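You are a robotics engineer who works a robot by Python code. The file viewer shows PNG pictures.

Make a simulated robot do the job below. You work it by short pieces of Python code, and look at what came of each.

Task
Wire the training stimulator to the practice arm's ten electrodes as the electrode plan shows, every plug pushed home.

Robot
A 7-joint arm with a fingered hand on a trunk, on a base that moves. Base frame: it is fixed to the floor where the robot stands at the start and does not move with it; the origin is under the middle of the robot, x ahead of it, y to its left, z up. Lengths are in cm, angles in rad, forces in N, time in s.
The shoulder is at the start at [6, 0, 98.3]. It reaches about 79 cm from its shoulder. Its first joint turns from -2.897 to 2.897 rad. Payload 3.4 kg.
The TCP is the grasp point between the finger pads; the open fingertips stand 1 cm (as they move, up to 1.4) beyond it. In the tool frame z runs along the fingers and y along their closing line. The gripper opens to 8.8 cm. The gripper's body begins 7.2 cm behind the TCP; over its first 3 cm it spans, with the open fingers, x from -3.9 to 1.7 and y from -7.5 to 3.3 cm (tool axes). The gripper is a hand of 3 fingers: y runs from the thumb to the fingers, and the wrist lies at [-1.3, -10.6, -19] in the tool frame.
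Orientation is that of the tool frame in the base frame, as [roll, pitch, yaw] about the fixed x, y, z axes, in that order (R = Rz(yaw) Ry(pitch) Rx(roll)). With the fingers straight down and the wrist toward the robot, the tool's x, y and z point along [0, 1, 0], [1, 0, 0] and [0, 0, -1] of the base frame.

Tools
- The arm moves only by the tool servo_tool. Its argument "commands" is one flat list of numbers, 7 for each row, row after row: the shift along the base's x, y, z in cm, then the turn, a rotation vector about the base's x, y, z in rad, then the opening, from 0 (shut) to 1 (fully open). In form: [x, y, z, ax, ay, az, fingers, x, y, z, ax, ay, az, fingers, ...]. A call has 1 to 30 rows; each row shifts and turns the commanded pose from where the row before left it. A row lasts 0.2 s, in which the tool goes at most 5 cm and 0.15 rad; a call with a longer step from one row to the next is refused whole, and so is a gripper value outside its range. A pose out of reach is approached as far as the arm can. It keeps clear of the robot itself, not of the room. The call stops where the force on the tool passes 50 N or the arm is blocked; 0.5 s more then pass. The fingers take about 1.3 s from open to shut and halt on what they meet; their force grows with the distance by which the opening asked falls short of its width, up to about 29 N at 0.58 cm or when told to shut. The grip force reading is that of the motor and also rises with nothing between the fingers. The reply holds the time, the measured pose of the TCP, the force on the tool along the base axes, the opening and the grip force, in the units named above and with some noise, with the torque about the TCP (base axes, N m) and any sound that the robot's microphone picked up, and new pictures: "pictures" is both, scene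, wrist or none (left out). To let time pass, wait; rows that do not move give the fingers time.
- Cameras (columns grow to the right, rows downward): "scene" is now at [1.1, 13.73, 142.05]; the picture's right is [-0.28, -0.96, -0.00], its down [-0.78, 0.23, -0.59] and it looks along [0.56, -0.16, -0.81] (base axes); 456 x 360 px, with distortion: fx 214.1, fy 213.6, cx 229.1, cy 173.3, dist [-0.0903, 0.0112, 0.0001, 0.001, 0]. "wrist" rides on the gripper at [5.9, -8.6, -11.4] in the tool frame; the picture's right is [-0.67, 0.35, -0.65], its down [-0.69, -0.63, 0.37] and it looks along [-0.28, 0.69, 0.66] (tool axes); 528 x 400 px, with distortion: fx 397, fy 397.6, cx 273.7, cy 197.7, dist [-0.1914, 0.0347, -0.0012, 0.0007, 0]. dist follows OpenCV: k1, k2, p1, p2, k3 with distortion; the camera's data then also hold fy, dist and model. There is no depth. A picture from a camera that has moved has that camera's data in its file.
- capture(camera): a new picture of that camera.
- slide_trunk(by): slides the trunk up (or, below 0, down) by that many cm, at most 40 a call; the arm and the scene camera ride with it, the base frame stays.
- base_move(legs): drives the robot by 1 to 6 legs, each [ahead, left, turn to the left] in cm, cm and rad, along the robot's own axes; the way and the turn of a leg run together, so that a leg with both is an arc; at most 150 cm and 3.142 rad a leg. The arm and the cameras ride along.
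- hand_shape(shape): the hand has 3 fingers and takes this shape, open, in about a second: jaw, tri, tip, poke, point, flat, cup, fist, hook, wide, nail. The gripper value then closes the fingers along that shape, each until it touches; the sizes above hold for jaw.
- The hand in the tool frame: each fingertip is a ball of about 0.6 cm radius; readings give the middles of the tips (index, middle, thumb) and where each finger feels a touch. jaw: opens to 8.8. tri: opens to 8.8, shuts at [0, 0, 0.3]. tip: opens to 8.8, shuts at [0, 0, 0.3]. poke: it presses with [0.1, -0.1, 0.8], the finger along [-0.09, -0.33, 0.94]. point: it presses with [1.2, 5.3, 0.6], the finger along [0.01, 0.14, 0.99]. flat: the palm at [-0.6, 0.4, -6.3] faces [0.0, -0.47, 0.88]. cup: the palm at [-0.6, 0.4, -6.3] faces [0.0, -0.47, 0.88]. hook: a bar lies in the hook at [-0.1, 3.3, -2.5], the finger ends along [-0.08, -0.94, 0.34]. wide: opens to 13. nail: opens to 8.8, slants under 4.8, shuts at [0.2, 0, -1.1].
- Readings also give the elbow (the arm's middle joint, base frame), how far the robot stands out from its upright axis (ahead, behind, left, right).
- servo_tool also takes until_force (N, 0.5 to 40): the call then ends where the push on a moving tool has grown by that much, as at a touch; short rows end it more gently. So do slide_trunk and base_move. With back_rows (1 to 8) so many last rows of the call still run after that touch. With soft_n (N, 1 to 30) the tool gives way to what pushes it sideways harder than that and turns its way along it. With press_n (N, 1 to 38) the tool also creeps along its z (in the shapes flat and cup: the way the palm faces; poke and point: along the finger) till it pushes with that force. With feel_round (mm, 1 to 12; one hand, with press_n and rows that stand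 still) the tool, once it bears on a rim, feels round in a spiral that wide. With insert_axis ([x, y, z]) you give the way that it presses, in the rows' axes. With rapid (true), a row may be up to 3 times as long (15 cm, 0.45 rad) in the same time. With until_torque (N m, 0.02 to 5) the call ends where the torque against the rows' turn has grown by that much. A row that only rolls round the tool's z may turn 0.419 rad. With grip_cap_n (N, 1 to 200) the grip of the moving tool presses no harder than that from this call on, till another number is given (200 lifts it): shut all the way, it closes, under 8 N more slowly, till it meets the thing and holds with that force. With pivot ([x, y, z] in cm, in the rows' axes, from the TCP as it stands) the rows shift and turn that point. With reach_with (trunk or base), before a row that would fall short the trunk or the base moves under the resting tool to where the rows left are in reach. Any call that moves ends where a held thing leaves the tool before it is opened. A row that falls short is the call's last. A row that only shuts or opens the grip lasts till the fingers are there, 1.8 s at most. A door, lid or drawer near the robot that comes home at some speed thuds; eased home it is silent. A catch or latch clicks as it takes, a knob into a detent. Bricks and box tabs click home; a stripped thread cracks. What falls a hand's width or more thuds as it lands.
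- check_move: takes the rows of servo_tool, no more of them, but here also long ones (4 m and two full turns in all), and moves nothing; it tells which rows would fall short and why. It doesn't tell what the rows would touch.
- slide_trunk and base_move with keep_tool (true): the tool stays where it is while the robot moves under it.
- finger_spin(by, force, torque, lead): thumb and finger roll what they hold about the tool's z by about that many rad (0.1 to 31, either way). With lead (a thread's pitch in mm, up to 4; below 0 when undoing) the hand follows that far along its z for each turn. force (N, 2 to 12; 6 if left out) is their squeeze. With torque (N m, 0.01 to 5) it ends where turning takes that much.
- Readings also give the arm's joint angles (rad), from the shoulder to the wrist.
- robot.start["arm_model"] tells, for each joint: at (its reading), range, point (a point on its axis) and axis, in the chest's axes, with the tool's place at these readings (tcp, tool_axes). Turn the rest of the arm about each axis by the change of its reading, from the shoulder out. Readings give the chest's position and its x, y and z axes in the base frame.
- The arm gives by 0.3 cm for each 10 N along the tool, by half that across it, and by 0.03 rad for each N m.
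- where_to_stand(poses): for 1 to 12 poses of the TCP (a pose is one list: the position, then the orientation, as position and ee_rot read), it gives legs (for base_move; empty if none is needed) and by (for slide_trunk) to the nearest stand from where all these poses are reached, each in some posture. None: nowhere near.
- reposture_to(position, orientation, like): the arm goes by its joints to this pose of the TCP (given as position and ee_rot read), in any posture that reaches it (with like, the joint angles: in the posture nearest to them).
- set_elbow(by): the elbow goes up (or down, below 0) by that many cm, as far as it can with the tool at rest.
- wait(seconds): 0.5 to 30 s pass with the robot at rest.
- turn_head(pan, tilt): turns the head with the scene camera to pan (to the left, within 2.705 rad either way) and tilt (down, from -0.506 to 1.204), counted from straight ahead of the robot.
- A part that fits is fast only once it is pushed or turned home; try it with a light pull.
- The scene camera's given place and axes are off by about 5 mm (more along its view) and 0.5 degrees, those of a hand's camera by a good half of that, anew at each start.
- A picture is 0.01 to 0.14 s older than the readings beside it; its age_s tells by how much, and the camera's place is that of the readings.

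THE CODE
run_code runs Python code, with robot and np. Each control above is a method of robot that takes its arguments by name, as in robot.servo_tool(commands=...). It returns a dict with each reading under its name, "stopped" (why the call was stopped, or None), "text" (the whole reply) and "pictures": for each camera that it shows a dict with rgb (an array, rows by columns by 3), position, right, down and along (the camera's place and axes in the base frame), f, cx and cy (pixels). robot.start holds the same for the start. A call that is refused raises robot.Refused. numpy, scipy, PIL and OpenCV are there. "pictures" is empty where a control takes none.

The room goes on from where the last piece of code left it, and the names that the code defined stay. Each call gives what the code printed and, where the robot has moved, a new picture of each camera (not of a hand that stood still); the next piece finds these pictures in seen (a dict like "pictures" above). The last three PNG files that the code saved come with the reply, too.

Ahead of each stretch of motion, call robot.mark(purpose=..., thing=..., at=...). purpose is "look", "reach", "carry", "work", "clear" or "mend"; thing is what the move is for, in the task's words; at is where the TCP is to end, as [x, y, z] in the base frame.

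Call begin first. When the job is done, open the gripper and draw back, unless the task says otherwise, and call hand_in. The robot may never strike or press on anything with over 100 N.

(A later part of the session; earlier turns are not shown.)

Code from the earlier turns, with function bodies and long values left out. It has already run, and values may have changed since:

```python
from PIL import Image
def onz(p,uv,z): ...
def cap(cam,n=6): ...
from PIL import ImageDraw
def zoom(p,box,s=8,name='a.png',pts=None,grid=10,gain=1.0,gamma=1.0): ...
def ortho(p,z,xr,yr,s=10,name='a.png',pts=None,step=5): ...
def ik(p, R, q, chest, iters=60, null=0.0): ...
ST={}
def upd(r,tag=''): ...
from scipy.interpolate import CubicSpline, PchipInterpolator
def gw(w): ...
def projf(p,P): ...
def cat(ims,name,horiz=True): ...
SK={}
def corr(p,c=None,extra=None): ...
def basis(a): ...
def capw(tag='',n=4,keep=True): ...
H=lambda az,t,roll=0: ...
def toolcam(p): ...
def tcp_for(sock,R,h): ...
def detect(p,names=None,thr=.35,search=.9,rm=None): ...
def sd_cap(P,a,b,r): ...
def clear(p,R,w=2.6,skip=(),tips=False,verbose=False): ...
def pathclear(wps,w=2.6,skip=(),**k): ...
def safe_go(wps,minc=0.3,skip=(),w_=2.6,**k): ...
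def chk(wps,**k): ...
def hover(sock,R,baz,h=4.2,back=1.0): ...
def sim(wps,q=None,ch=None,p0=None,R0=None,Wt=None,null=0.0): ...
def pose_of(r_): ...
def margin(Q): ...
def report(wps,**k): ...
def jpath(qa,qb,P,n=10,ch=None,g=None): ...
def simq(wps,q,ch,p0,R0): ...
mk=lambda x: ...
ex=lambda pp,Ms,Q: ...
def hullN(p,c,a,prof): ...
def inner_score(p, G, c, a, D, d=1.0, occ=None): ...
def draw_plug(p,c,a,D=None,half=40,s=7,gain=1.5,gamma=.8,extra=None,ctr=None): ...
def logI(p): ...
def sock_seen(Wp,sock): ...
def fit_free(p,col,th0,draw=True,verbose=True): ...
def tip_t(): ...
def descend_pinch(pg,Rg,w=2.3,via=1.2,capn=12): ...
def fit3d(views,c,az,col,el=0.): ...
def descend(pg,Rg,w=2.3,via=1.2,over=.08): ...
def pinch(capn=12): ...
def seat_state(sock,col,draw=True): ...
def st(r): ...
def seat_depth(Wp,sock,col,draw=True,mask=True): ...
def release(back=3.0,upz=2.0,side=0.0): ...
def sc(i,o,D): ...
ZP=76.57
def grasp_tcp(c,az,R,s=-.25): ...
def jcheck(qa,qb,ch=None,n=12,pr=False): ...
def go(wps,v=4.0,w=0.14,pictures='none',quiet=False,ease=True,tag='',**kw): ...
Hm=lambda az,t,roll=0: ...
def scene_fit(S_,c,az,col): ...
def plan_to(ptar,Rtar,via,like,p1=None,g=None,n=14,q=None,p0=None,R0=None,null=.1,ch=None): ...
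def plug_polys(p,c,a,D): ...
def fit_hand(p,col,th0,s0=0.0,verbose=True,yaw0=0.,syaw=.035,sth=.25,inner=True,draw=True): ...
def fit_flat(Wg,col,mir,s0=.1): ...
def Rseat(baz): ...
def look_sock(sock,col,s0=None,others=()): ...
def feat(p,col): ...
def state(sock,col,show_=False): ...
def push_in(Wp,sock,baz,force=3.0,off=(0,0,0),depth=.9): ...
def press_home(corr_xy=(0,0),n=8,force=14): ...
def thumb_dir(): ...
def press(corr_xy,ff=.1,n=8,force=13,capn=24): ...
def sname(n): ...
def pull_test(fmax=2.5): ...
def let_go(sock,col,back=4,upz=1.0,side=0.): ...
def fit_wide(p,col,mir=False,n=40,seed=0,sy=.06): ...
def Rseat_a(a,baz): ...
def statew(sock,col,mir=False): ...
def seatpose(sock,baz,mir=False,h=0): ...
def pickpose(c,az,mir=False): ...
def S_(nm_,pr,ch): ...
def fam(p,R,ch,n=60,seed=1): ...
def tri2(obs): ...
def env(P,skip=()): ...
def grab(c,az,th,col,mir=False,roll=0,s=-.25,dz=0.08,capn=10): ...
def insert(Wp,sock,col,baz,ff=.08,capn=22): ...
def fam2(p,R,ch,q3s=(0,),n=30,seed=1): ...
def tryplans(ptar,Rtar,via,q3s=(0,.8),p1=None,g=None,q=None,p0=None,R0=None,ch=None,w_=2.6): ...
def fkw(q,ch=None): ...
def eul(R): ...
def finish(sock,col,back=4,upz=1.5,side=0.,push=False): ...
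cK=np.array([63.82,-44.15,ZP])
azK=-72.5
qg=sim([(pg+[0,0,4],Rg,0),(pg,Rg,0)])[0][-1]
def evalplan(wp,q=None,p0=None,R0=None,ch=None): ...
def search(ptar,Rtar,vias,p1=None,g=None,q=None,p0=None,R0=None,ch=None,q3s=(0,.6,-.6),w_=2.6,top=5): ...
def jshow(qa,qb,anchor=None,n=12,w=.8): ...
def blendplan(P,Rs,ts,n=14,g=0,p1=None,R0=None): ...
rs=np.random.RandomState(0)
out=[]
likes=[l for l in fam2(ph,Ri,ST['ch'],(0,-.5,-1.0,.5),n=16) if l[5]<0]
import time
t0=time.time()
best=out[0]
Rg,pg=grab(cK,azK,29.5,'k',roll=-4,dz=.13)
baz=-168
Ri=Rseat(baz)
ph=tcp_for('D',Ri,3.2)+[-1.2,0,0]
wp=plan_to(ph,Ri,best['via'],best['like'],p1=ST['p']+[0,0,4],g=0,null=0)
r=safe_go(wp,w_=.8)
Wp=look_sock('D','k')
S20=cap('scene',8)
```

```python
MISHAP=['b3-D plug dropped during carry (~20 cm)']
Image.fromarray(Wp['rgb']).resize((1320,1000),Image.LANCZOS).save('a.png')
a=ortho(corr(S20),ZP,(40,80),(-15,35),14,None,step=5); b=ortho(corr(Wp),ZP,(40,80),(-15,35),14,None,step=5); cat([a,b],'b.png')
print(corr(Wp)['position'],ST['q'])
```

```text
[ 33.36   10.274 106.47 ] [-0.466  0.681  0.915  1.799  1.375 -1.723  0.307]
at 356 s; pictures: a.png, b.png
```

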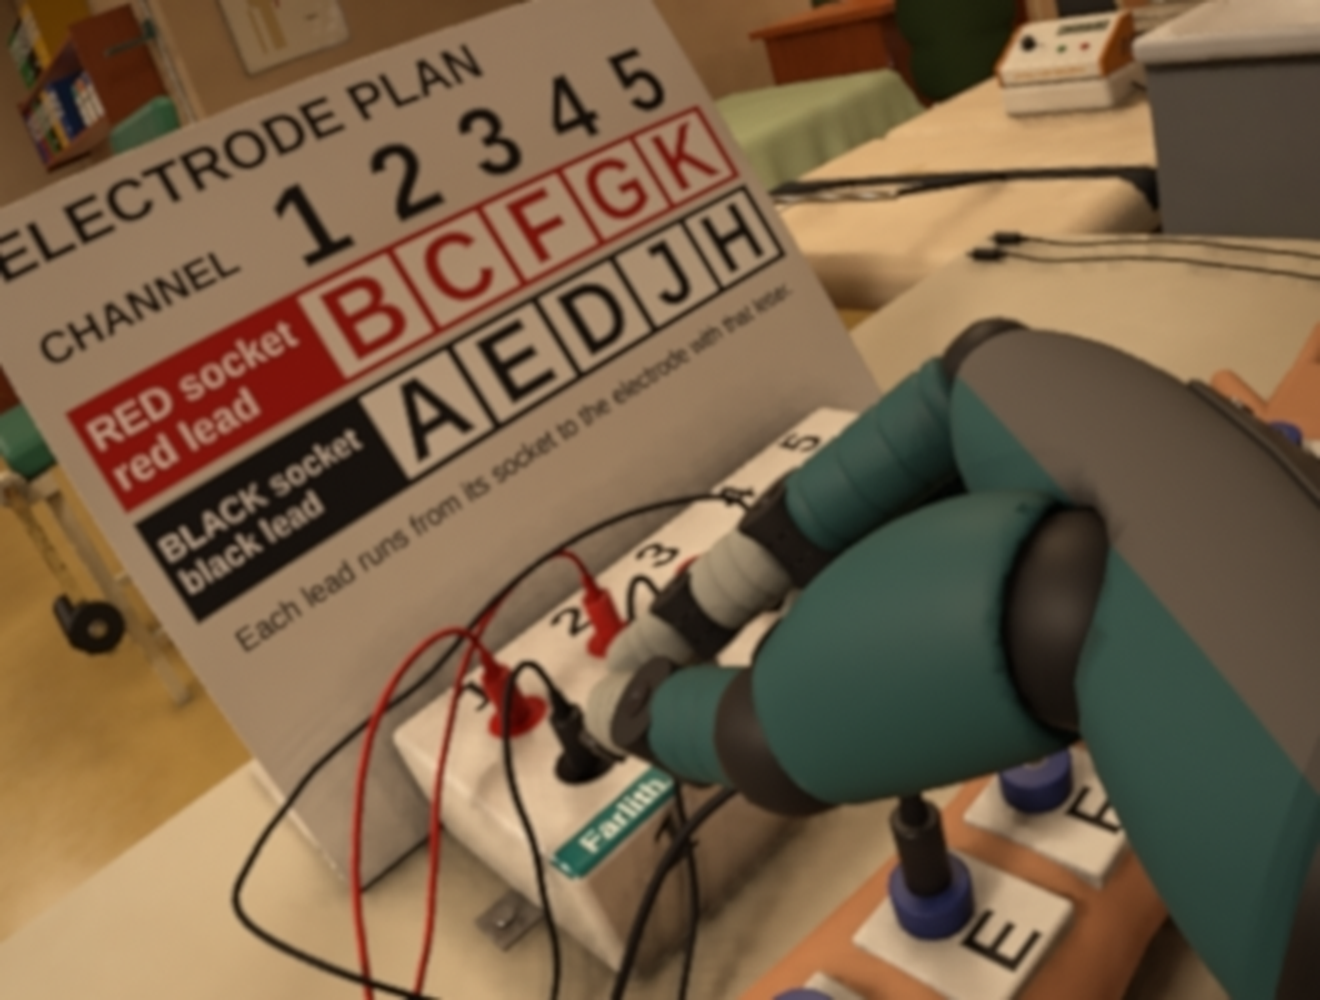

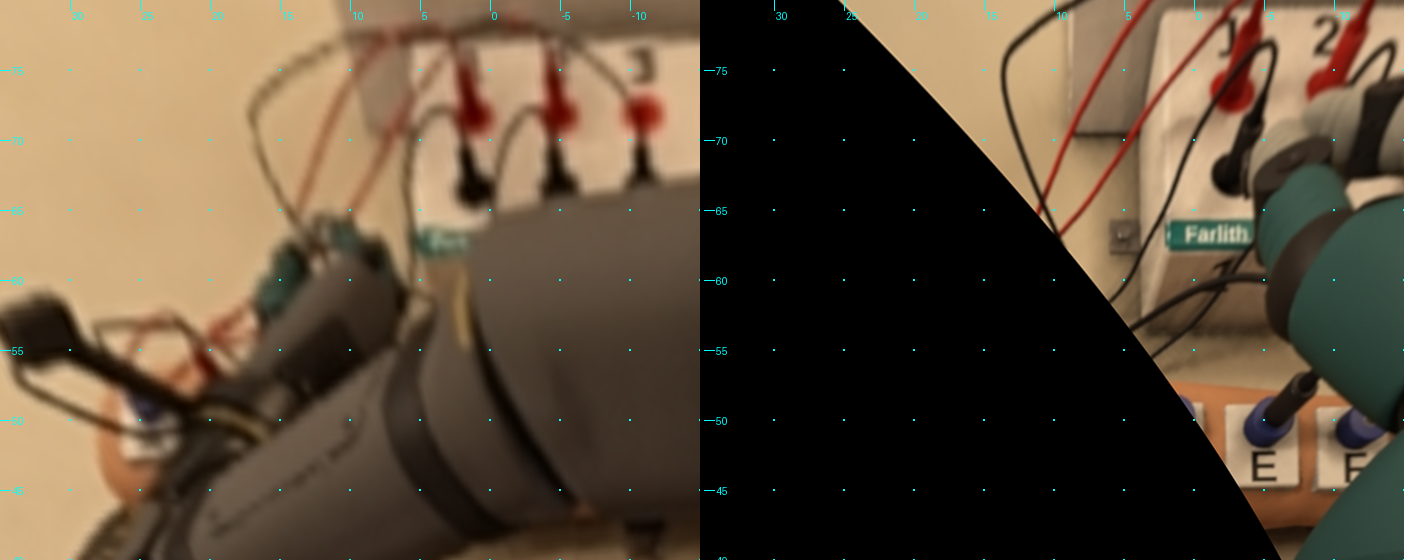

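```python
def camat(p,R):
    t=toolcam(Wp); q=dict(t); q['position']=p+R@t['position']
    for k in('right','down','along'): q[k]=R@t[k]
    return q
for az_,t_,p_ in ((180,-25,[46,8,99]),(-170,-20,[47,9,100]),(-150,-25,[46,6,100]),(-150,-10,[48,8,101]),(-135,-20,[46,6,100]),(-135,-35,[44,5,99])):
    R_=H(az_,t_); q=camat(np.array(p_,float),R_); e=evalplan([(np.array(p_,float),R_,gw(2.3))])
    print(az_,t_,q['position'].round(0),projf(q,np.array([[54,6,77.],[52,12,77],[52,0,77],[64,13,82]])).round(0).tolist(),e['n'],'m %.2f'%e['m'],e['q'].round(2))
```

```text
180 -25 [ 47.  17. 112.] [[115.0, 331.0], [97.0, 403.0], [169.0, 290.0], [-46.0, 311.0]] 8 m 0.00 [-0.91  1.08  0.7   0.43  1.8  -2.01 -0.5 ]
-170 -20 [ 47.  18. 113.] [[125.0, 311.0], [95.0, 375.0], [182.0, 283.0], [-21.0, 262.0]] 8 m 0.00 [-0.86  1.08  0.86  0.43  1.67 -2.01 -0.7 ]
-150 -25 [ 42.  14. 113.] [[137.0, 323.0], [87.0, 373.0], [203.0, 312.0], [15.0, 238.0]] 7 m 0.25 [-0.41  0.76  1.07  1.24  1.77 -1.76 -0.59]
-150 -10 [ 47.  17. 113.] [[111.0, 295.0], [58.0, 342.0], [175.0, 290.0], [-2.0, 195.0]] 9 m 0.01 [-0.92  1.15  0.88  0.15  1.59 -2.   -1.27]
-135 -20 [ 41.  13. 113.] [[140.0, 303.0], [79.0, 336.0], [206.0, 310.0], [48.0, 190.0]] 8 m 0.32 [-0.29  0.7   1.14  1.35  1.81 -1.61 -0.84]
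-135 -35 [ 37.  10. 112.] [[179.0, 319.0], [121.0, 356.0], [245.0, 318.0], [79.0, 223.0]] 6 m 0.33 [-0.09  0.5   1.21  1.75  1.76 -1.36 -0.46]
at 356 s; pictures: none, as the robot has not moved
```

```python
robot.mark(purpose='mend',thing='dropped plug of the black lead of channel 3',at=[46,7,100])
r=safe_go([(np.array([46,7,100.]),H(-135,-20),gw(2.3))])
W2=capw('find',6); Image.fromarray(W2['rgb']).resize((1320,1000),Image.LANCZOS).save('a.png')
S20=cap('scene',8)
a=ortho(corr(S20),ZP,(40,80),(-15,35),14,None,step=5); b=ortho(corr(W2),ZP,(40,80),(-15,35),14,None,step=5); cat([a,b],'b.png')
```

```text
8 every row is in reach
clearance [(6.6, 1, 'plugs', 'thb'), (6.8, 2, 'plugs', 'thb'), (7.1, 3, 'plugs', 'thb')]
t 358.4 rows 7 stop None p [46.01, 7.09, 100.1] err [0.01 0.09 0.1 ] [ 0.005 -0.002  0.001] F [0.1, 0.4, 0.1] w 2.06 gf 0.1 q [-0.34  0.72  1.11  1.29  1.79 -1.62 -0.84]
at 358 s; pictures: scene, wrist, a.png, b.png
```

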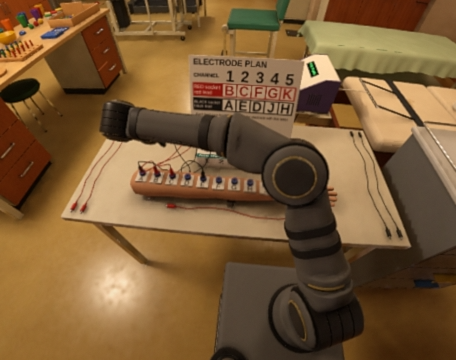

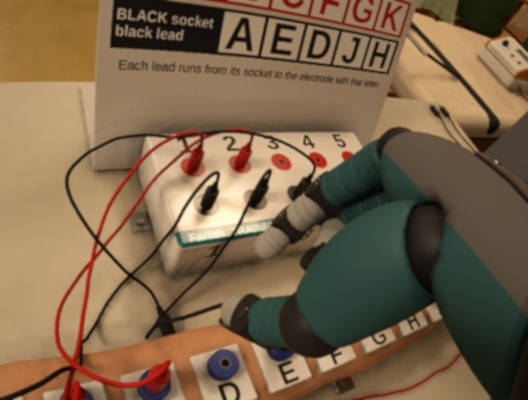

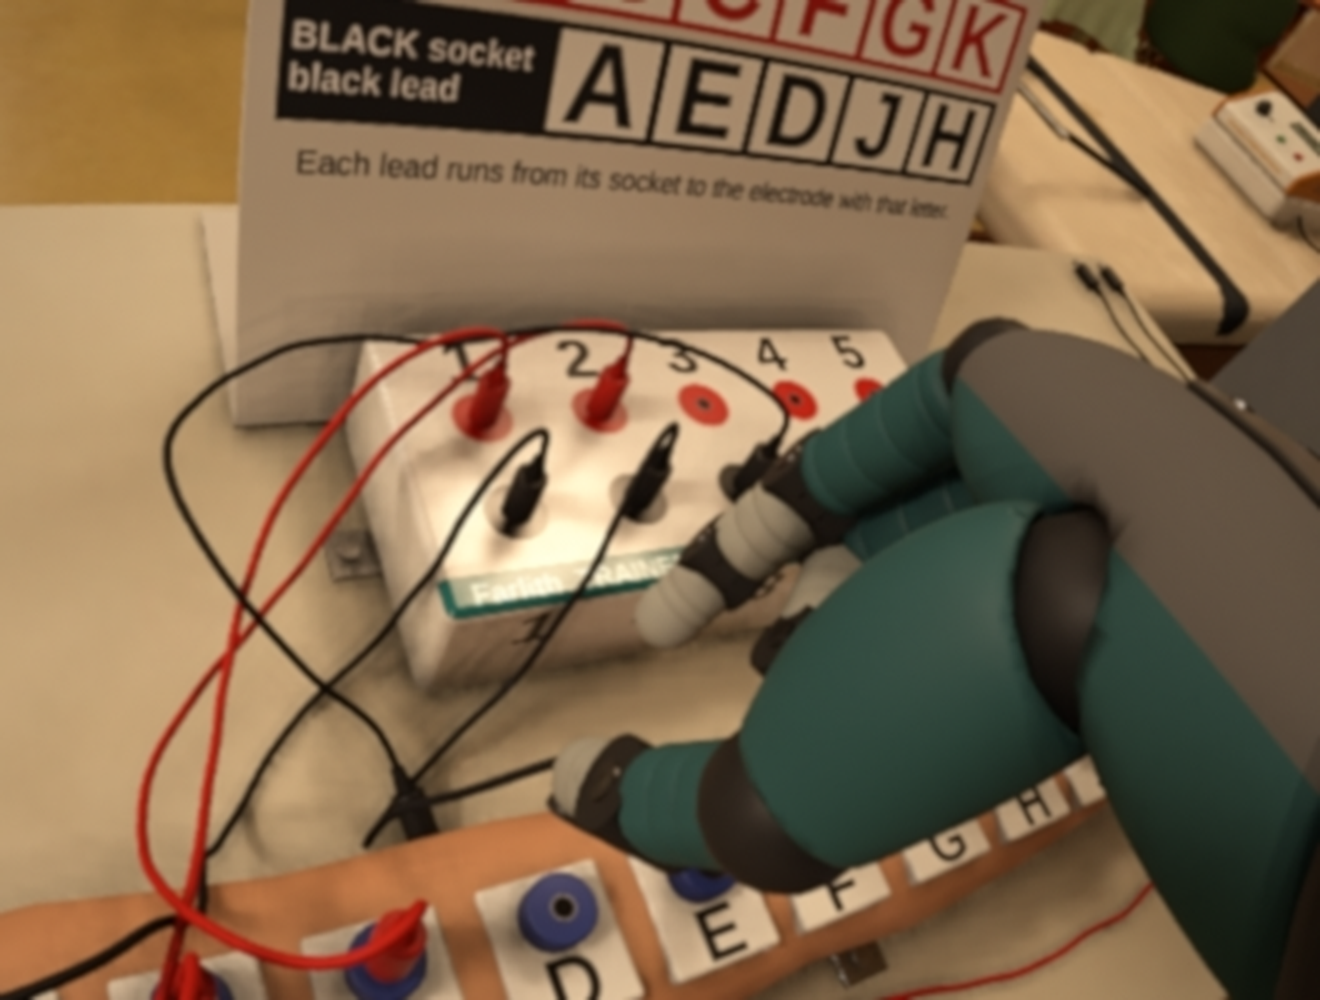

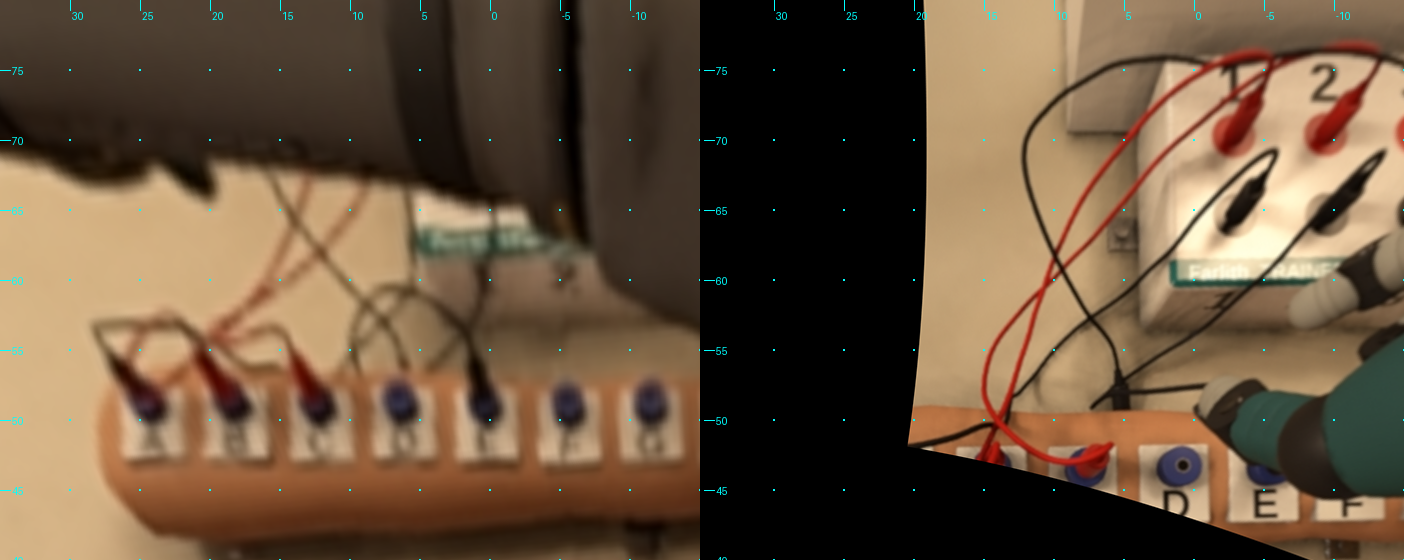

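```python
def ray(p,uv):
    d=onz(p,np.array(uv,float),0)-p['position']; return d/np.linalg.norm(d)
def dens(P,n=200):
    P=np.array(P,float); s=np.r_[0,np.cumsum(np.linalg.norm(np.diff(P,axis=0),axis=1))]; return PchipInterpolator(s,P)(np.linspace(0,s[-1],n))
def tri_curve(pa,A,pb,B,zr=(76,100)):
    Bd=dens(B,600); out=[]
    for uv in A:
        zs=np.arange(zr[0],zr[1],.05); d=ray(pa,uv); P=pa['position']+np.outer((zs-pa['position'][2])/d[2],d); U=projf(pb,P)
        D=np.linalg.norm(U[:,None]-Bd[None],axis=2).min(1); idx=[i for i in range(1,len(D)-1) if D[i]<=D[i-1] and D[i]<D[i+1] and D[i]<.7]
        k=[]
        for i in idx:
            if not k or zs[i]-zs[k[-1]]>.6: k.append(i)
        out.append([P[i].round(1).tolist() for i in k])
    return out
A=(np.array([(400,770),(385,740),(360,712),(328,690),(280,645),(245,600),(205,550),(175,500),(167,455),(180,415),(220,380),(290,348),(350,338),(420,342)])+.5)/2.5-.5
B=(np.array([(420,998),(368,985),(310,962),(260,935),(236,905),(245,865),(280,810),(320,765),(370,722),(420,680),(470,625),(520,575),(560,545),(620,515),(690,497),(740,497)])+.5)/2.5-.5
Cs=projf(corr(S20),np.array([[68,15.6,ZP],[63.5,13.1,ZP],[60,10,ZP],[56.5,7.3,ZP],[54,6,ZP]]))
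Cs=np.r_[(np.array([(812,220),(780,185),(730,160),(650,143),(560,143),(500,145),(440,162),(395,185),(380,205)])+.5)/7-.5+[120,110],Cs]
for a,x,y in zip(A,tri_curve(corr(W2),A,corr(Wp),B),tri_curve(corr(W2),A,corr(S20),Cs)): print(a.round(),x,'|',y)
zoom(W2,[40,200,220,380],6,'a.png',gain=1.3,gamma=.8)
```

```text
Traceback (most recent call last):
  File "code163", line 2, in ray
    d=onz(p,np.array(uv,float),0)-p['position']; return d/np.linalg.norm(d)
      ~~~^^^^^^^^^^^^^^^^^^^^^^^^
  File "code2", line 17, in onz
    d=ray(p,uv); return p['position']+d*(z-p['position'][2])/d[2]
  File "code163", line 2, in ray
    d=onz(p,np.array(uv,float),0)-p['position']; return d/np.linalg.norm(d)
      ~~~^^^^^^^^^^^^^^^^^^^^^^^^
  File "code2", line 17, in onz
    d=ray(p,uv); return p['position']+d*(z-p['position'][2])/d[2]
RecursionError: maximum recursion depth exceeded
at 358 s; pictures: none, as the robot has not moved
```

```python
import linecache,re
src=''.join(linecache.getlines('code2')); m=re.search(r'def ray\(.*?(?=\ndef )',src,re.S); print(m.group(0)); exec(m.group(0))
for a,x,y in zip(A,tri_curve(corr(W2),A,corr(Wp),B),tri_curve(corr(W2),A,corr(S20),Cs)): print(a.round(),x,'|',y)
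zoom(W2,[40,200,220,380],6,'a.png',gain=1.3,gamma=.8)
```

```text
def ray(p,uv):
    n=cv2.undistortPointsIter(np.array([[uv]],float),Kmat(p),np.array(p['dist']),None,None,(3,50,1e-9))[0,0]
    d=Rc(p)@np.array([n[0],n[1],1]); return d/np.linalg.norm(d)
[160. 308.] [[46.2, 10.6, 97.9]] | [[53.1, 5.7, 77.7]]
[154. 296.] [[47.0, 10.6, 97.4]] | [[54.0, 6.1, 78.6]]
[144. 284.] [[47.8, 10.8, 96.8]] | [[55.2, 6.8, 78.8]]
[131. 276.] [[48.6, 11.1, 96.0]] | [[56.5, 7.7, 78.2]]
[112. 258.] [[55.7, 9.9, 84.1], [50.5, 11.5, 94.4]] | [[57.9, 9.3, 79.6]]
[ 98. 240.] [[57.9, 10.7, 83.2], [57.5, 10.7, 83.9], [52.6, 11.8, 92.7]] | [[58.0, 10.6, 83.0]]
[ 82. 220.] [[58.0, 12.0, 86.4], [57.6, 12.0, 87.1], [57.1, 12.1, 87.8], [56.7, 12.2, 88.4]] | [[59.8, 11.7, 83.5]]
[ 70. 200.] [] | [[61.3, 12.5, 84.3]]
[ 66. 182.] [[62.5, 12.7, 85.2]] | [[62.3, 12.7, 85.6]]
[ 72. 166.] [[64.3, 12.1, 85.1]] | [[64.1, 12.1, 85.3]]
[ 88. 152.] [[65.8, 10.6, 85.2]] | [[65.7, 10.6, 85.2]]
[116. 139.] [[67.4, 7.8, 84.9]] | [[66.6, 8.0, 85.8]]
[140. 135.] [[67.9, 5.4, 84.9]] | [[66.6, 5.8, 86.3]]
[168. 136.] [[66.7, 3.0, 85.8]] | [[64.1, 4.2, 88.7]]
at 358 s; pictures: a.png
```

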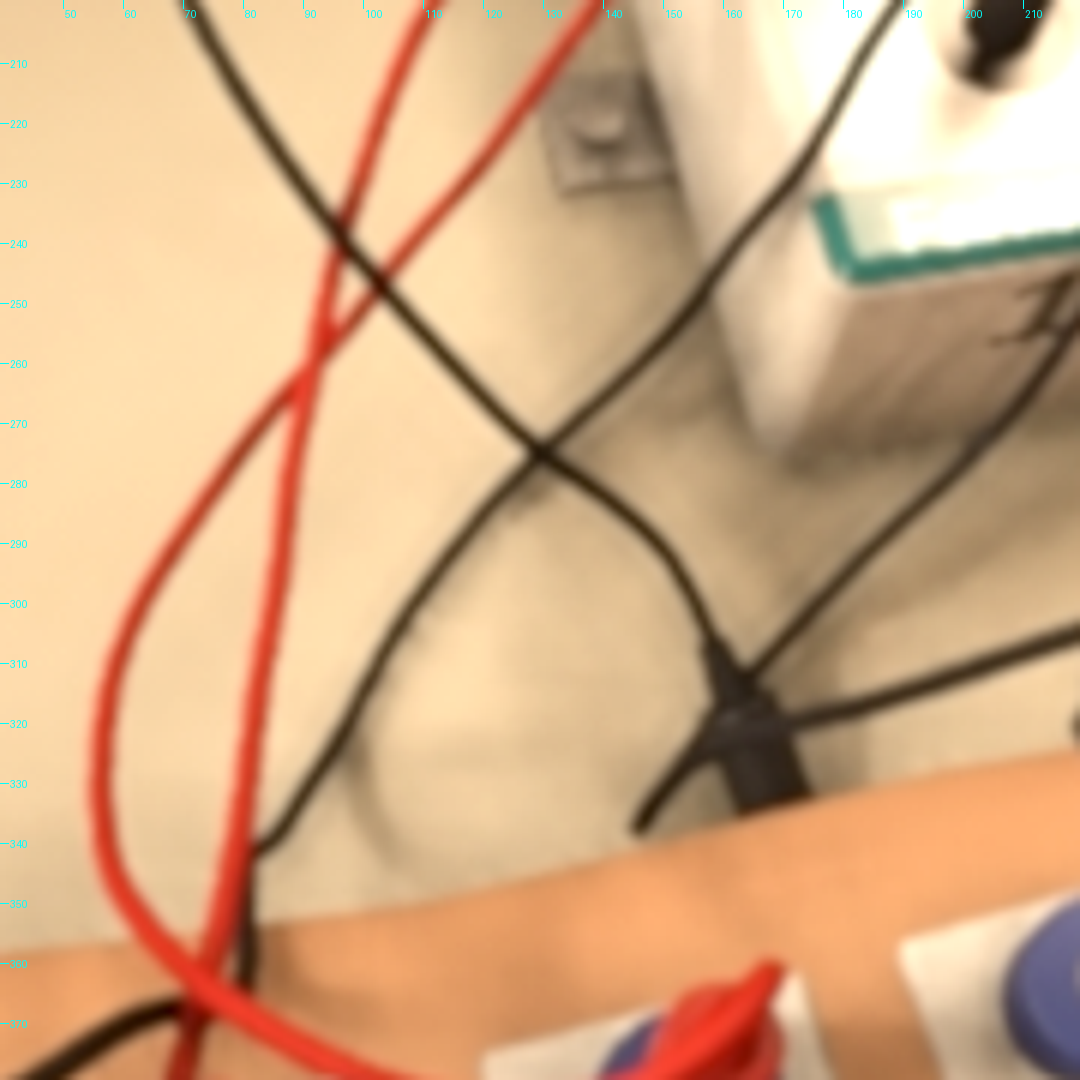

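```python
ch=[8.25,8,98.6,0]; p0=ST['p']+np.array(ch[:3])-ST['ch'][:3]
PC=np.array([62.6,12.65,85.3])
for az_,t_ in ((0,15),(0,5),(-10,15)):
    Rk=H(az_,t_); pk=PC+Rk[:,2]*1.0; print(az_,t_,clear(pk,Rk,3.0,verbose=True),(pk+Rk@[5.9,-8.6,-11.4]).round(1),fam(pk,Rk,ch))
Rk=H(0,12); pk=PC+Rk[:,2]*1.0
o=search(pk-Rk[:,2]*6,Rk,[[[58,28,100]]],g=gw(3.0),p0=p0,ch=ch)
for b in (180,-170,-160): S_('D mir %d'%b,seatpose('D',b,True,h=-.9),ch); p_,R_=seatpose('D',b,True,h=-.9); print(clear(p_,R_,2.4,verbose=True))
S_('pick',pickpose([35,-3],90,True),ch)
```

```text
0 15 [(6.2, 'box', 'thb'), (7.6, 'plugs', 'cam'), (9.0, 'table', 'idx')] [54.2  4.1 93.8] [[0.11, 0.61, -0.02, 1.57, -2.29, -1.0, 0.86], [0.08, 0.61, -0.07, 1.57, 0.88, 1.01, -2.3]]
0 5 [(6.2, 'box', 'thb'), (7.7, 'plugs', 'cam'), (9.0, 'table', 'idx')] [55.8  4.1 95.1] [[0.12, 0.72, -0.01, 1.38, -2.42, -1.17, 1.08], [0.14, 0.72, 0.03, 1.38, 0.7, 1.16, -2.05]]
-10 15 [(6.2, 'box', 'thb'), (6.3, 'plugs', 'cam'), (8.3, 'pads', 'cam')] [52.8  5.6 93.8] [[0.12, 0.55, 0.0, 1.67, -2.25, -0.85, 0.95], [0.16, 0.55, 0.05, 1.67, 0.87, 0.84, -2.18]]
0 via 0 rows 21 err 0.000 m 0.33 dq 0.31 [ 0.15  0.5   0.02  1.53 -2.4  -1.13  1.03] (9.0, 1, 'table', 'idx')
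1 via 0 rows 22 err 0.000 m 0.26 dq 0.24 [ 0.38  0.52  0.33  1.53 -2.56 -1.07  1.12] (8.8, 17, 'plugs', 'cam')
2 via 0 rows 36 err 0.551 m 0.00 dq 0.14 [-0.23  2.06 -2.57  1.53  0.3  -2.01  1.67] (-6.0, 17, 'parm', 'wrist')
3 via 0 rows 35 err 0.565 m 0.00 dq 0.13 [-0.23  2.06 -2.57  1.53  0.3  -2.01  1.67] (-5.9, 17, 'parm', 'wrist')
4 via 0 rows 35 err 0.577 m 0.00 dq 0.13 [-0.23  2.06 -2.57  1.53  0.3  -2.01  1.67] (-5.6, 17, 'parm', 'wrist')
  D mir 180 clr 0.8 []
[(0.9, 'pads', 'thb'), (1.5, 'plugs', 'idx'), (2.5, 'parm', 'idx')]
  D mir -170 clr 0.8 [[1.0, 0.1, 0.3, 2.5, 1.2, 1.2, 2.7], [1.1, 0.1, 0.4, 2.5, -2.0, -1.1, -0.5], [-0.4, 0.2, -1.1, 2.5, 1.3, 1.3, 2.6]]
[(0.9, 'pads', 'thb'), (1.5, 'plugs', 'thb'), (2.5, 'parm', 'idx')]
  D mir -160 clr 0.7 [[0.9, 0.2, 0.2, 2.4, 1.0, 1.2, 2.7], [1.0, 0.2, 0.3, 2.4, -2.1, -1.2, -0.5], [-0.2, 0.3, -0.9, 2.4, 1.2, 1.5, 2.6]]
[(0.8, 'plugs', 'thb'), (0.9, 'pads', 'thb'), (2.6, 'parm', 'idx')]
  pick clr 1.5 [[0.9, 0.6, -0.3, 2.4, 1.2, 1.2, -2.0], [2.4, 1.3, 1.2, 2.4, 2.6, -0.7, 2.6], [1.4, 0.5, 0.2, 2.4, 1.0, 0.9, -1.8]]
at 358 s; pictures: none, as the robot has not moved
```

```python
robot.mark(purpose='mend',thing='black lead of channel 3, to draw its dropped plug out',at=list(pk))
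r=upd(robot.base_move(legs=[[3.0,39.2,0]])); print(r['t'],r['stopped'],r['robot x, y, heading'],r['chest position'],r['position'])
r=upd(robot.turn_head(pan=-.2,tilt=.94))
S21=cap('scene',8); zoom(S21,[150,100,330,235],7,'a.png')
q=corr(S21); o,im=detect(q,['r3','r4','r5','b4','b5'],thr=.5)
for n in o: print(n,(onz(q,o[n],SK[n][2])-SK[n]).round(2))
print(projf(q,np.array([[53.1,5.7,77.7],[58,10.6,83],[61.3,12.5,84.3],[62.4,12.7,85.4],[64.2,12.1,85.2],[65.8,10.6,85.2]])).round(1))
o=search(pk-Rk[:,2]*6,Rk,[[[58,28,100]],[[54,26,101]]],g=gw(3.0))
```

```text
361.1 None [5.73, 8.95, 0.003] [5.8, 9.51, 98.62] [49.04, 46.73, 100.14]
r3 [-0.01  0.03  0.  ]
r4 [-0.06  0.01  0.  ]
r5 [-0.11  0.03 -0.  ]
b4 [-0.02  0.01  0.  ]
b5 [-0.07 -0.   -0.  ]
[[250.6 170.2]
 [235.5 153.1]
 [228.6 144.9]
 [227.5 140.8]
 [228.2 137.6]
 [231.2 134.1]]
0 via 0 rows 21 err 0.000 m 0.45 dq 0.11 [ 0.73  0.78  0.88  1.37  0.09  1.05 -1.74] (9.0, 1, 'table', 'idx')
1 via 1 rows 21 err 0.000 m 0.23 dq 0.29 [ 0.73  0.78  0.88  1.37  0.1   1.05 -1.74] (9.0, 1, 'table', 'idx')
2 via 0 rows 21 err 0.000 m 0.13 dq 0.31 [ 0.5   0.66  0.51  1.37 -2.73 -1.09  1.22] (9.0, 1, 'table', 'idx')
3 via 1 rows 22 err 0.000 m 0.15 dq 0.25 [ 0.85  0.94  1.16  1.37 -0.22  1.06 -1.56] (9.0, 1, 'table', 'idx')
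4 via 0 rows 22 err 0.000 m 0.08 dq 0.23 [ 0.55  0.68  0.58  1.37 -2.78 -1.08  1.25] (8.8, 17, 'plugs', 'cam')
at 362 s; pictures: scene, wrist, a.png
```

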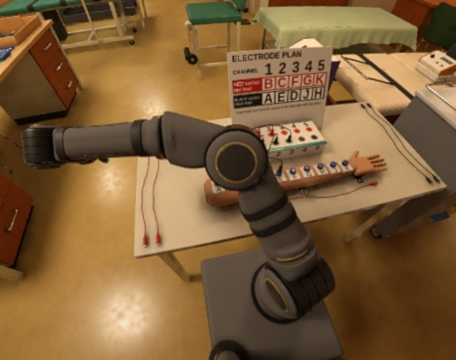

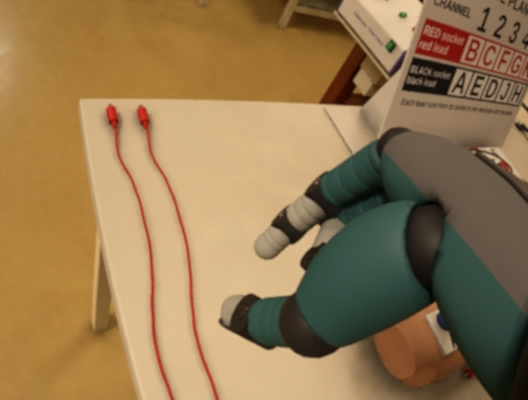

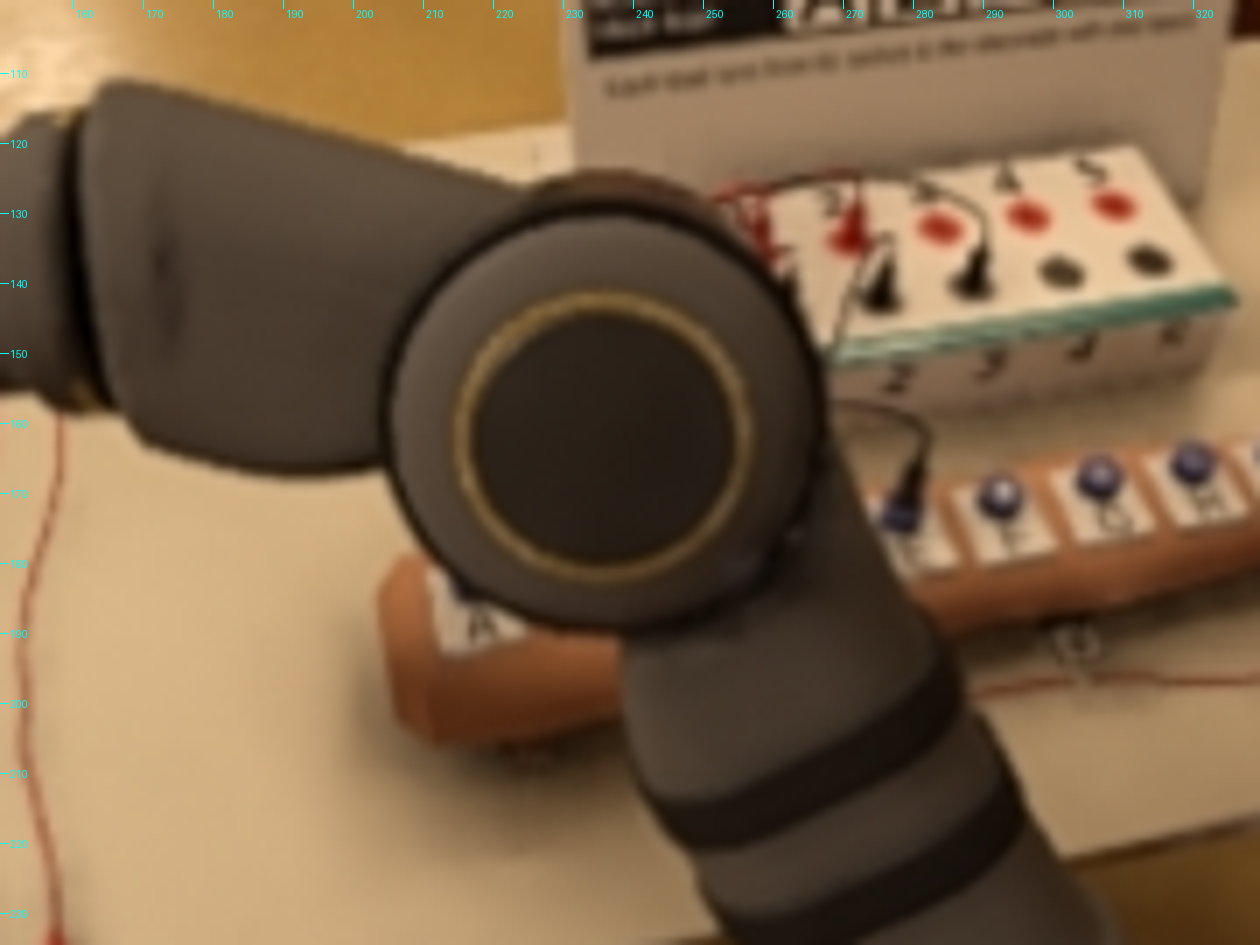

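```python
def chain(q,p,R,segs):
    for nm_,wp in segs:
        e=evalplan(wp,q,p,R); print(' ',nm_,'rows',e['n'],'err %.3f m %.2f dq %.2f'%(e['err'],e['m'],e['dq']),e['q'].round(2),'minq2 %.2f'%e['Q'][:,1].min(),pathclear(wp,1,p0=p,R0=R)[0]); q=e['q']; p=np.array(wp[-1][0],float); R=wp[-1][1]
    return q,p,R
A_=lambda *v:np.array(v,float)
Rl=H(-35,0)
for k in (0,2,4):
    print(k); q,p,R=chain(ST['q'],ST['p'],ST['R'],[('reach',o[k]['wp']),('down',[(pk,Rk,0)]),
      ('lift',[(A_(61,10,98),Rk,0),(A_(57,4,109),H(-10,8),0),(A_(46,-8,110),H(-25,0),0),(A_(38,-6,99),Rl,0)]),
      ('lay',[(A_(37,-4,94),Rl,0),(A_(36.5,-11,85),H(-50,-10),0),(A_(36,-16,80),H(-65,-25),0)]),
      ('pick',[(A_(36,-12,85),H(-75,-32),0),(pickpose([35,-3],90,True)[0]+[0,0,5],Hm(90,42),0),(pickpose([35,-3],90,True)[0],Hm(90,42),0)])])
    ph,Ri=seatpose('D',-165,True,h=2.2); ph=ph+[-1,0,0]
    o2=search(ph,Ri,[[[39,3,94],[43,9,104],[44,6,97]]],p1=p+[0,0,4],g=0,q=q,p0=p,R0=R,w_=.8,top=3)
```

```text
0
  reach rows 21 err 0.000 m 0.45 dq 0.11 [ 0.73  0.78  0.88  1.37  0.09  1.05 -1.74] minq2 0.12 (9.0, 1, 'table', 'idx')
  down rows 2 err 0.000 m 0.99 dq 0.05 [ 0.68  0.91  0.83  1.35  0.05  0.96 -1.79] minq2 0.82 (6.9, 2, 'box', 'thb')
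  lift rows 16 err 0.000 m 0.28 dq 0.13 [ 1.69 -0.07  0.79  1.95  0.67  1.48 -2.01] minq2 -0.07 (7.9, 1, 'box', 'thb')
  lay rows 9 err 0.000 m 0.41 dq 0.10 [ 1.55  0.74  0.53  1.73  0.36  1.14 -1.58] minq2 -0.12 (2.1, 9, 'pads', 'palm')
  pick rows 7 err 0.000 m 0.26 dq 0.09 [ 1.69  0.66  0.56  2.27  0.78  0.81 -1.61] minq2 0.43 (1.5, 7, 'table', 'mid')
0 via 0 rows 33 err 0.000 m 0.16 dq 0.10 [1.65 0.16 0.95 2.32 0.98 1.19 2.84] (2.8, 33, 'plugs', 'thb')
1 via 0 rows 33 err 0.000 m 0.14 dq 0.10 [1.66 0.17 0.97 2.32 0.98 1.19 2.85] (2.8, 33, 'plugs', 'thb')
2 via 0 rows 33 err 0.000 m 0.10 dq 0.10 [1.67 0.17 0.98 2.32 0.97 1.19 2.85] (2.8, 33, 'plugs', 'thb')
2
  reach rows 21 err 0.000 m 0.13 dq 0.31 [ 0.5   0.66  0.51  1.37 -2.73 -1.09  1.22] minq2 -0.04 (9.0, 1, 'table', 'idx')
  down rows 2 err 0.000 m 0.11 dq 0.05 [ 0.48  0.8   0.49  1.35 -2.75 -1.    1.16] minq2 0.70 (6.9, 2, 'box', 'thb')
  lift rows 16 err 0.000 m 0.11 dq 0.13 [ 1.13 -0.05  0.25  1.95 -2.5  -1.46  1.16] minq2 -0.05 (7.9, 1, 'box', 'thb')
  lay rows 9 err 0.000 m 0.34 dq 0.07 [ 1.2   0.67  0.1   1.73 -2.51 -1.24  1.37] minq2 -0.09 (2.1, 9, 'pads', 'palm')
  pick rows 7 err 0.000 m 0.26 dq 0.09 [ 1.25  0.57  0.12  2.27 -2.1  -1.    1.35] minq2 0.35 (1.5, 7, 'table', 'mid')
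0 via 0 rows 20 err 0.000 m 0.20 dq 0.13 [ 0.98  0.1   0.27  2.32 -2.09 -1.27 -0.35] (2.8, 20, 'plugs', 'thb')
1 via 0 rows 20 err 0.000 m 0.18 dq 0.12 [ 1.01  0.1   0.29  2.32 -2.09 -1.27 -0.35] (2.8, 20, 'plugs', 'thb')
2 via 0 rows 20 err 0.000 m 0.17 dq 0.12 [ 1.03  0.1   0.31  2.32 -2.09 -1.27 -0.35] (2.8, 20, 'plugs', 'thb')
4
  reach rows 22 err 0.000 m 0.08 dq 0.23 [ 0.55  0.68  0.58  1.37 -2.78 -1.08  1.25] minq2 -0.01 (8.8, 17, 'plugs', 'cam')
  down rows 2 err 0.000 m 0.05 dq 0.05 [ 0.52  0.81  0.55  1.35 -2.81 -0.99  1.19] minq2 0.72 (6.9, 2, 'box', 'thb')
  lift rows 16 err 0.000 m 0.06 dq 0.13 [ 1.21 -0.05  0.33  1.95 -2.5  -1.46  1.16] minq2 -0.05 (7.9, 1, 'box', 'thb')
  lay rows 9 err 0.000 m 0.31 dq 0.07 [ 1.26  0.67  0.17  1.73 -2.55 -1.22  1.4 ] minq2 -0.09 (2.1, 9, 'pads', 'palm')
  pick rows 7 err 0.000 m 0.26 dq 0.09 [ 1.33  0.58  0.2   2.27 -2.13 -0.97  1.37] minq2 0.36 (1.5, 7, 'table', 'mid')
0 via 0 rows 20 err 0.000 m 0.20 dq 0.12 [ 1.07  0.1   0.36  2.32 -2.09 -1.26 -0.34] (2.8, 20, 'plugs', 'thb')
1 via 0 rows 20 err 0.000 m 0.18 dq 0.12 [ 1.09  0.1   0.38  2.32 -2.1  -1.26 -0.34] (2.8, 20, 'plugs', 'thb')
2 via 0 rows 20 err 0.000 m 0.17 dq 0.12 [ 1.11  0.1   0.4   2.32 -2.1  -1.26 -0.34] (2.8, 20, 'plugs', 'thb')
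at 362 s; pictures: none, as the robot has not moved
```

```python
print(o[2]['Q'][::3].round(2))
like=ik(pk-Rk[:,2]*7,Rk,np.array([.12,.5,0,1.5,-2.35,-1.1,1.0]),ST['ch'],60,0.)[0]; print(like); jshow(ST['q'],like)
vias=[[[60,32,100]],[[62,34,98]],[[64,30,99]],[[60,38,99],[63,22,97]]]
o3=search(pk-Rk[:,2]*6,Rk,vias,g=gw(3.0),top=0)
for e in o3:
    if e['q'][5]<0 and e['err']<.01: print(e['iv'],e['n'],'m %.2f dq %.2f'%(e['m'],e['dq']),e['q'].round(2),'minq2 %.2f'%e['Q'][:,1].min())
```

```text
[[-0.23  0.66  1.14  1.42  1.78 -1.53 -0.84]
 [ 0.05  0.5   1.22  1.71  1.72 -1.24 -0.86]
 [ 0.32  0.35  1.3   1.91  1.61 -0.96 -0.88]
 [ 0.58  0.19  1.36  2.06  1.46 -0.66 -0.87]
 [ 0.81  0.02  1.4   2.14  1.1  -0.36 -0.65]
 [ 0.74 -0.04  1.16  2.18  0.23 -0.24  0.  ]
 [ 0.65 -0.02  0.94  2.17 -0.59 -0.28  0.56]
 [ 0.69  0.03  0.87  2.12 -1.16 -0.37  0.85]
 [ 0.73  0.11  0.83  2.04 -1.59 -0.46  0.98]
 [ 0.72  0.22  0.77  1.93 -1.96 -0.56  1.09]
 [ 0.66  0.34  0.68  1.78 -2.28 -0.69  1.16]
 [ 0.58  0.49  0.58  1.6  -2.54 -0.87  1.2 ]
 [ 0.5   0.66  0.51  1.37 -2.73 -1.09  1.22]]
[ 0.139  0.585 -0.028  1.368 -2.399 -1.212  1.06 ]
   [[49, 47, 100], [58, 43, 105], [64, 39, 112], [67, 36, 119], [67, 36, 125], [66, 37, 128], [64, 39, 129], [63, 41, 125], [62, 41, 119], [62, 38, 112], [63, 33, 103], [63, 24, 96], [61, 13, 91]]
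   clr [9.0, 9.0, 9.0, 9.0, 9.0, 9.0, 9.0, 9.0, 9.0, 9.0, 9.0, 9.0, 9.0]
at 362 s; pictures: none, as the robot has not moved
```

```python
r=safe_go(o[2]['wp'])
W3=capw('loop',6); q=corr(W3)
CP=np.array([[53.1,5.7,77.7],[55.2,6.8,78.8],[58,10.6,83],[59.8,11.7,83.5],[61.3,12.5,84.3],[62.4,12.7,85.4],[64.2,12.1,85.2],[65.8,10.6,85.2],[67,7.9,85.3]])
im=Image.fromarray(W3['rgb']).resize((1320,1000),Image.LANCZOS); d=ImageDraw.Draw(im)
for u in projf(q,CP): x,y=(u+.5)*2.5; d.ellipse([x-4,y-4,x+4,y+4],outline=(0,255,0),width=2)
im.save('a.png')
```

```text
21 every row is in reach
clearance [(9.0, 1, 'table', 'idx'), (9.0, 2, 'table', 'idx'), (9.0, 3, 'table', 'idx')]
t 367.8 rows 20 stop None p [61.48, 12.74, 90.12] err [-0.08  0.09 -0.07] [-0.001  0.     0.003] F [0.0, -0.2, -0.4] w 2.89 gf 0.2 q [ 0.4   0.62  0.36  1.38 -2.62 -1.12  1.16]
at 368 s; pictures: scene, wrist, a.png
```

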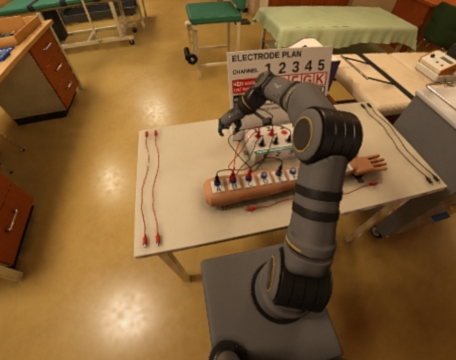

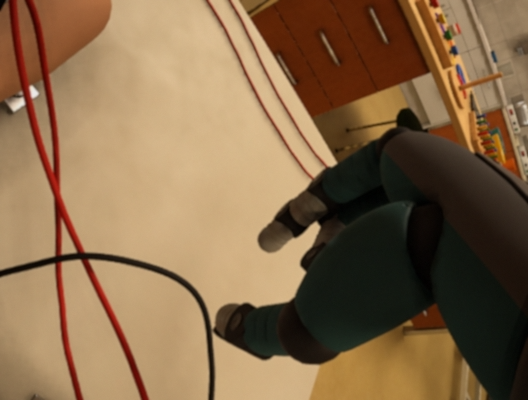

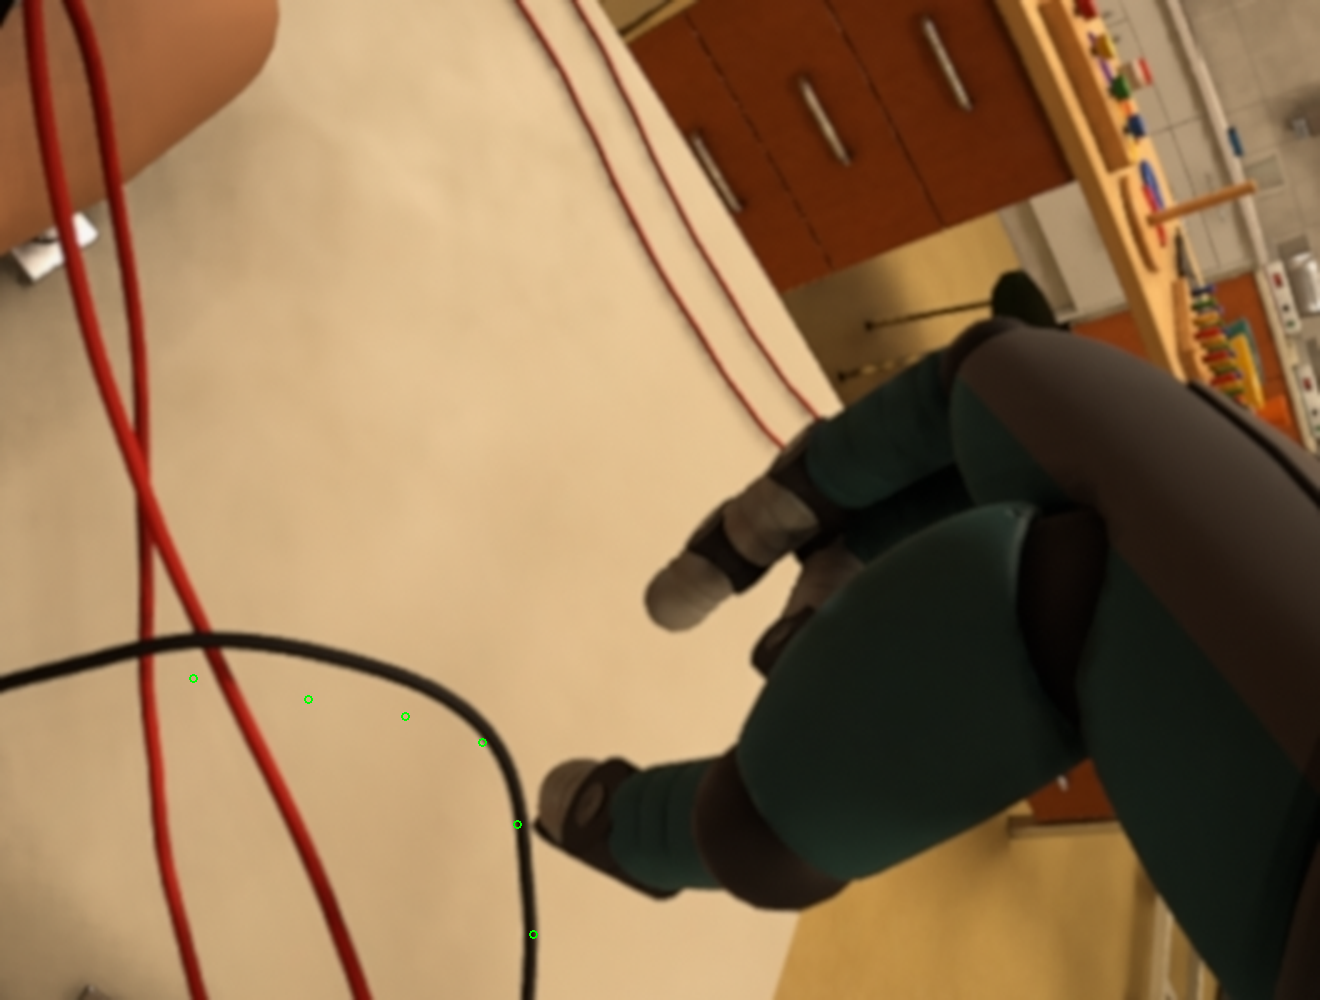

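```python
pk=np.array([62.7,12.65,85.3])+Rk[:,2]*1.1
r=go([(pk,Rk,gw(3.0))],v=2.2)
r=pinch(8)
W4=capw('ring',4); zoom(W4,[130,150,400,380],4,'a.png',gain=1.5,gamma=.7)
```

```text
t 369.1 rows 4 stop None p [62.94, 12.65, 84.14] err [ 0.01  0.   -0.08] [-0.001  0.002 -0.005] F [-0.1, 0.1, -0.4] w 2.89 gf 0.1 q [ 0.3   0.76  0.22  1.35 -2.52 -1.04  1.04] 
pinch w 0.0 gf 3.8 F [0.5, -0.6, 0.1] [[0.2, 0.27, 0.28], [-0.78, -0.31, -3.94], [0.03, -0.72, 0.44]] None
at 371 s; pictures: scene, wrist, a.png
```

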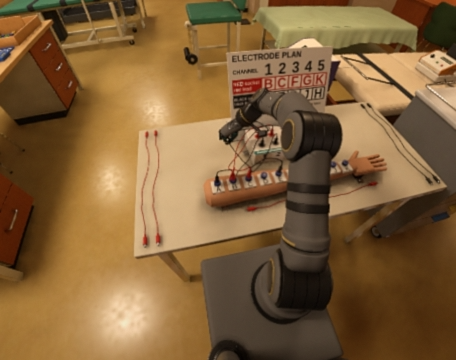

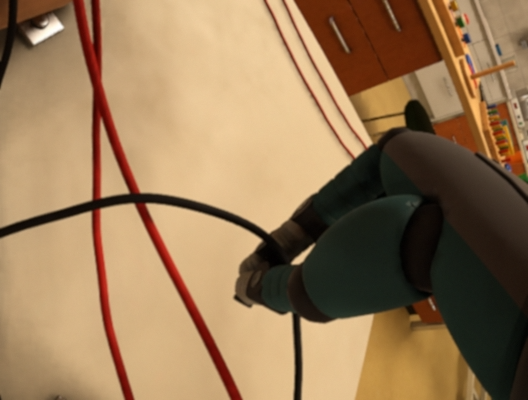

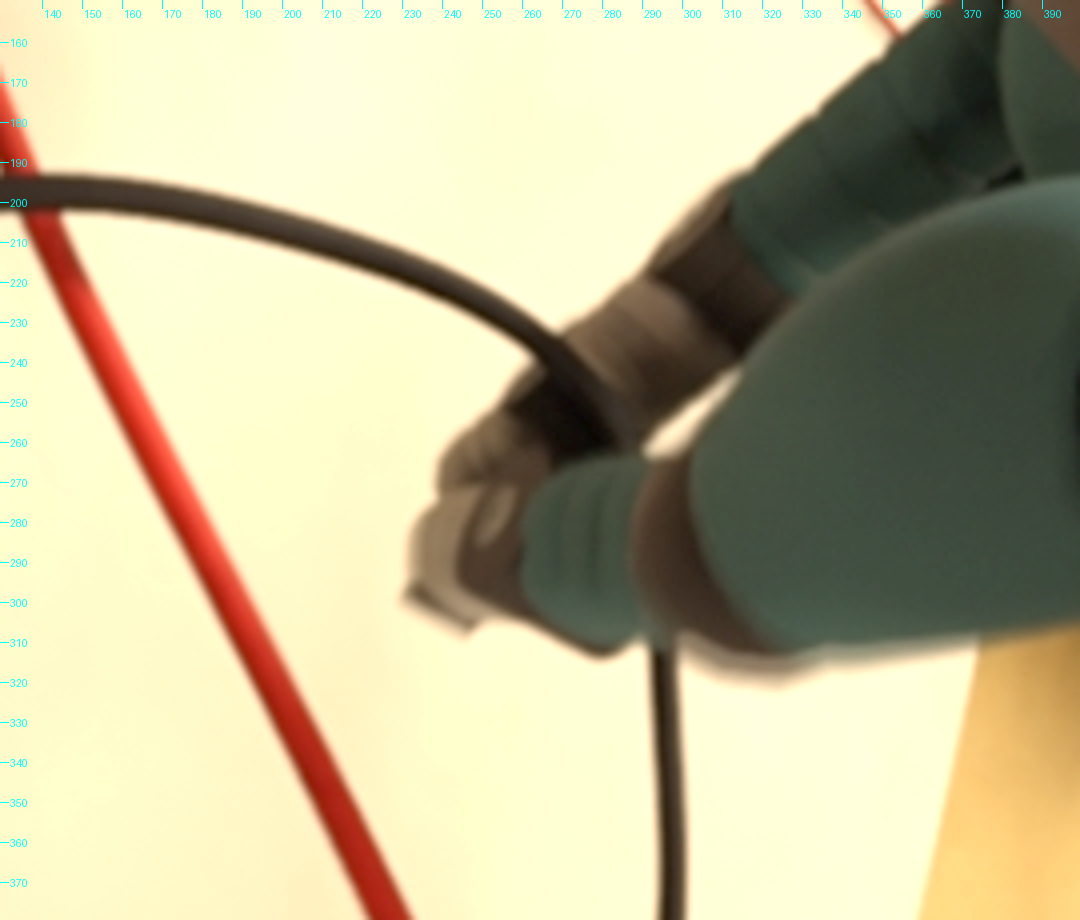

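```python
r=go([(A_(62,12,91),Rk,0),(A_(59,8.5,101),Rk,0)],v=2.2)
W4=capw('ring',4); S22=cap('scene',6); zoom(S22,[190,90,310,210],8,'a.png')
```

```text
t 373.8 rows 10 stop None p [58.99, 8.49, 101.06] err [-0.01 -0.01  0.06] [ 0.002 -0.002  0.001] F [1.3, -0.2, -0.1] w 0.0 gf 8.4 q [ 0.35  0.46  0.14  1.25 -2.52 -1.44  1.19]
at 375 s; pictures: scene, wrist, a.png
```

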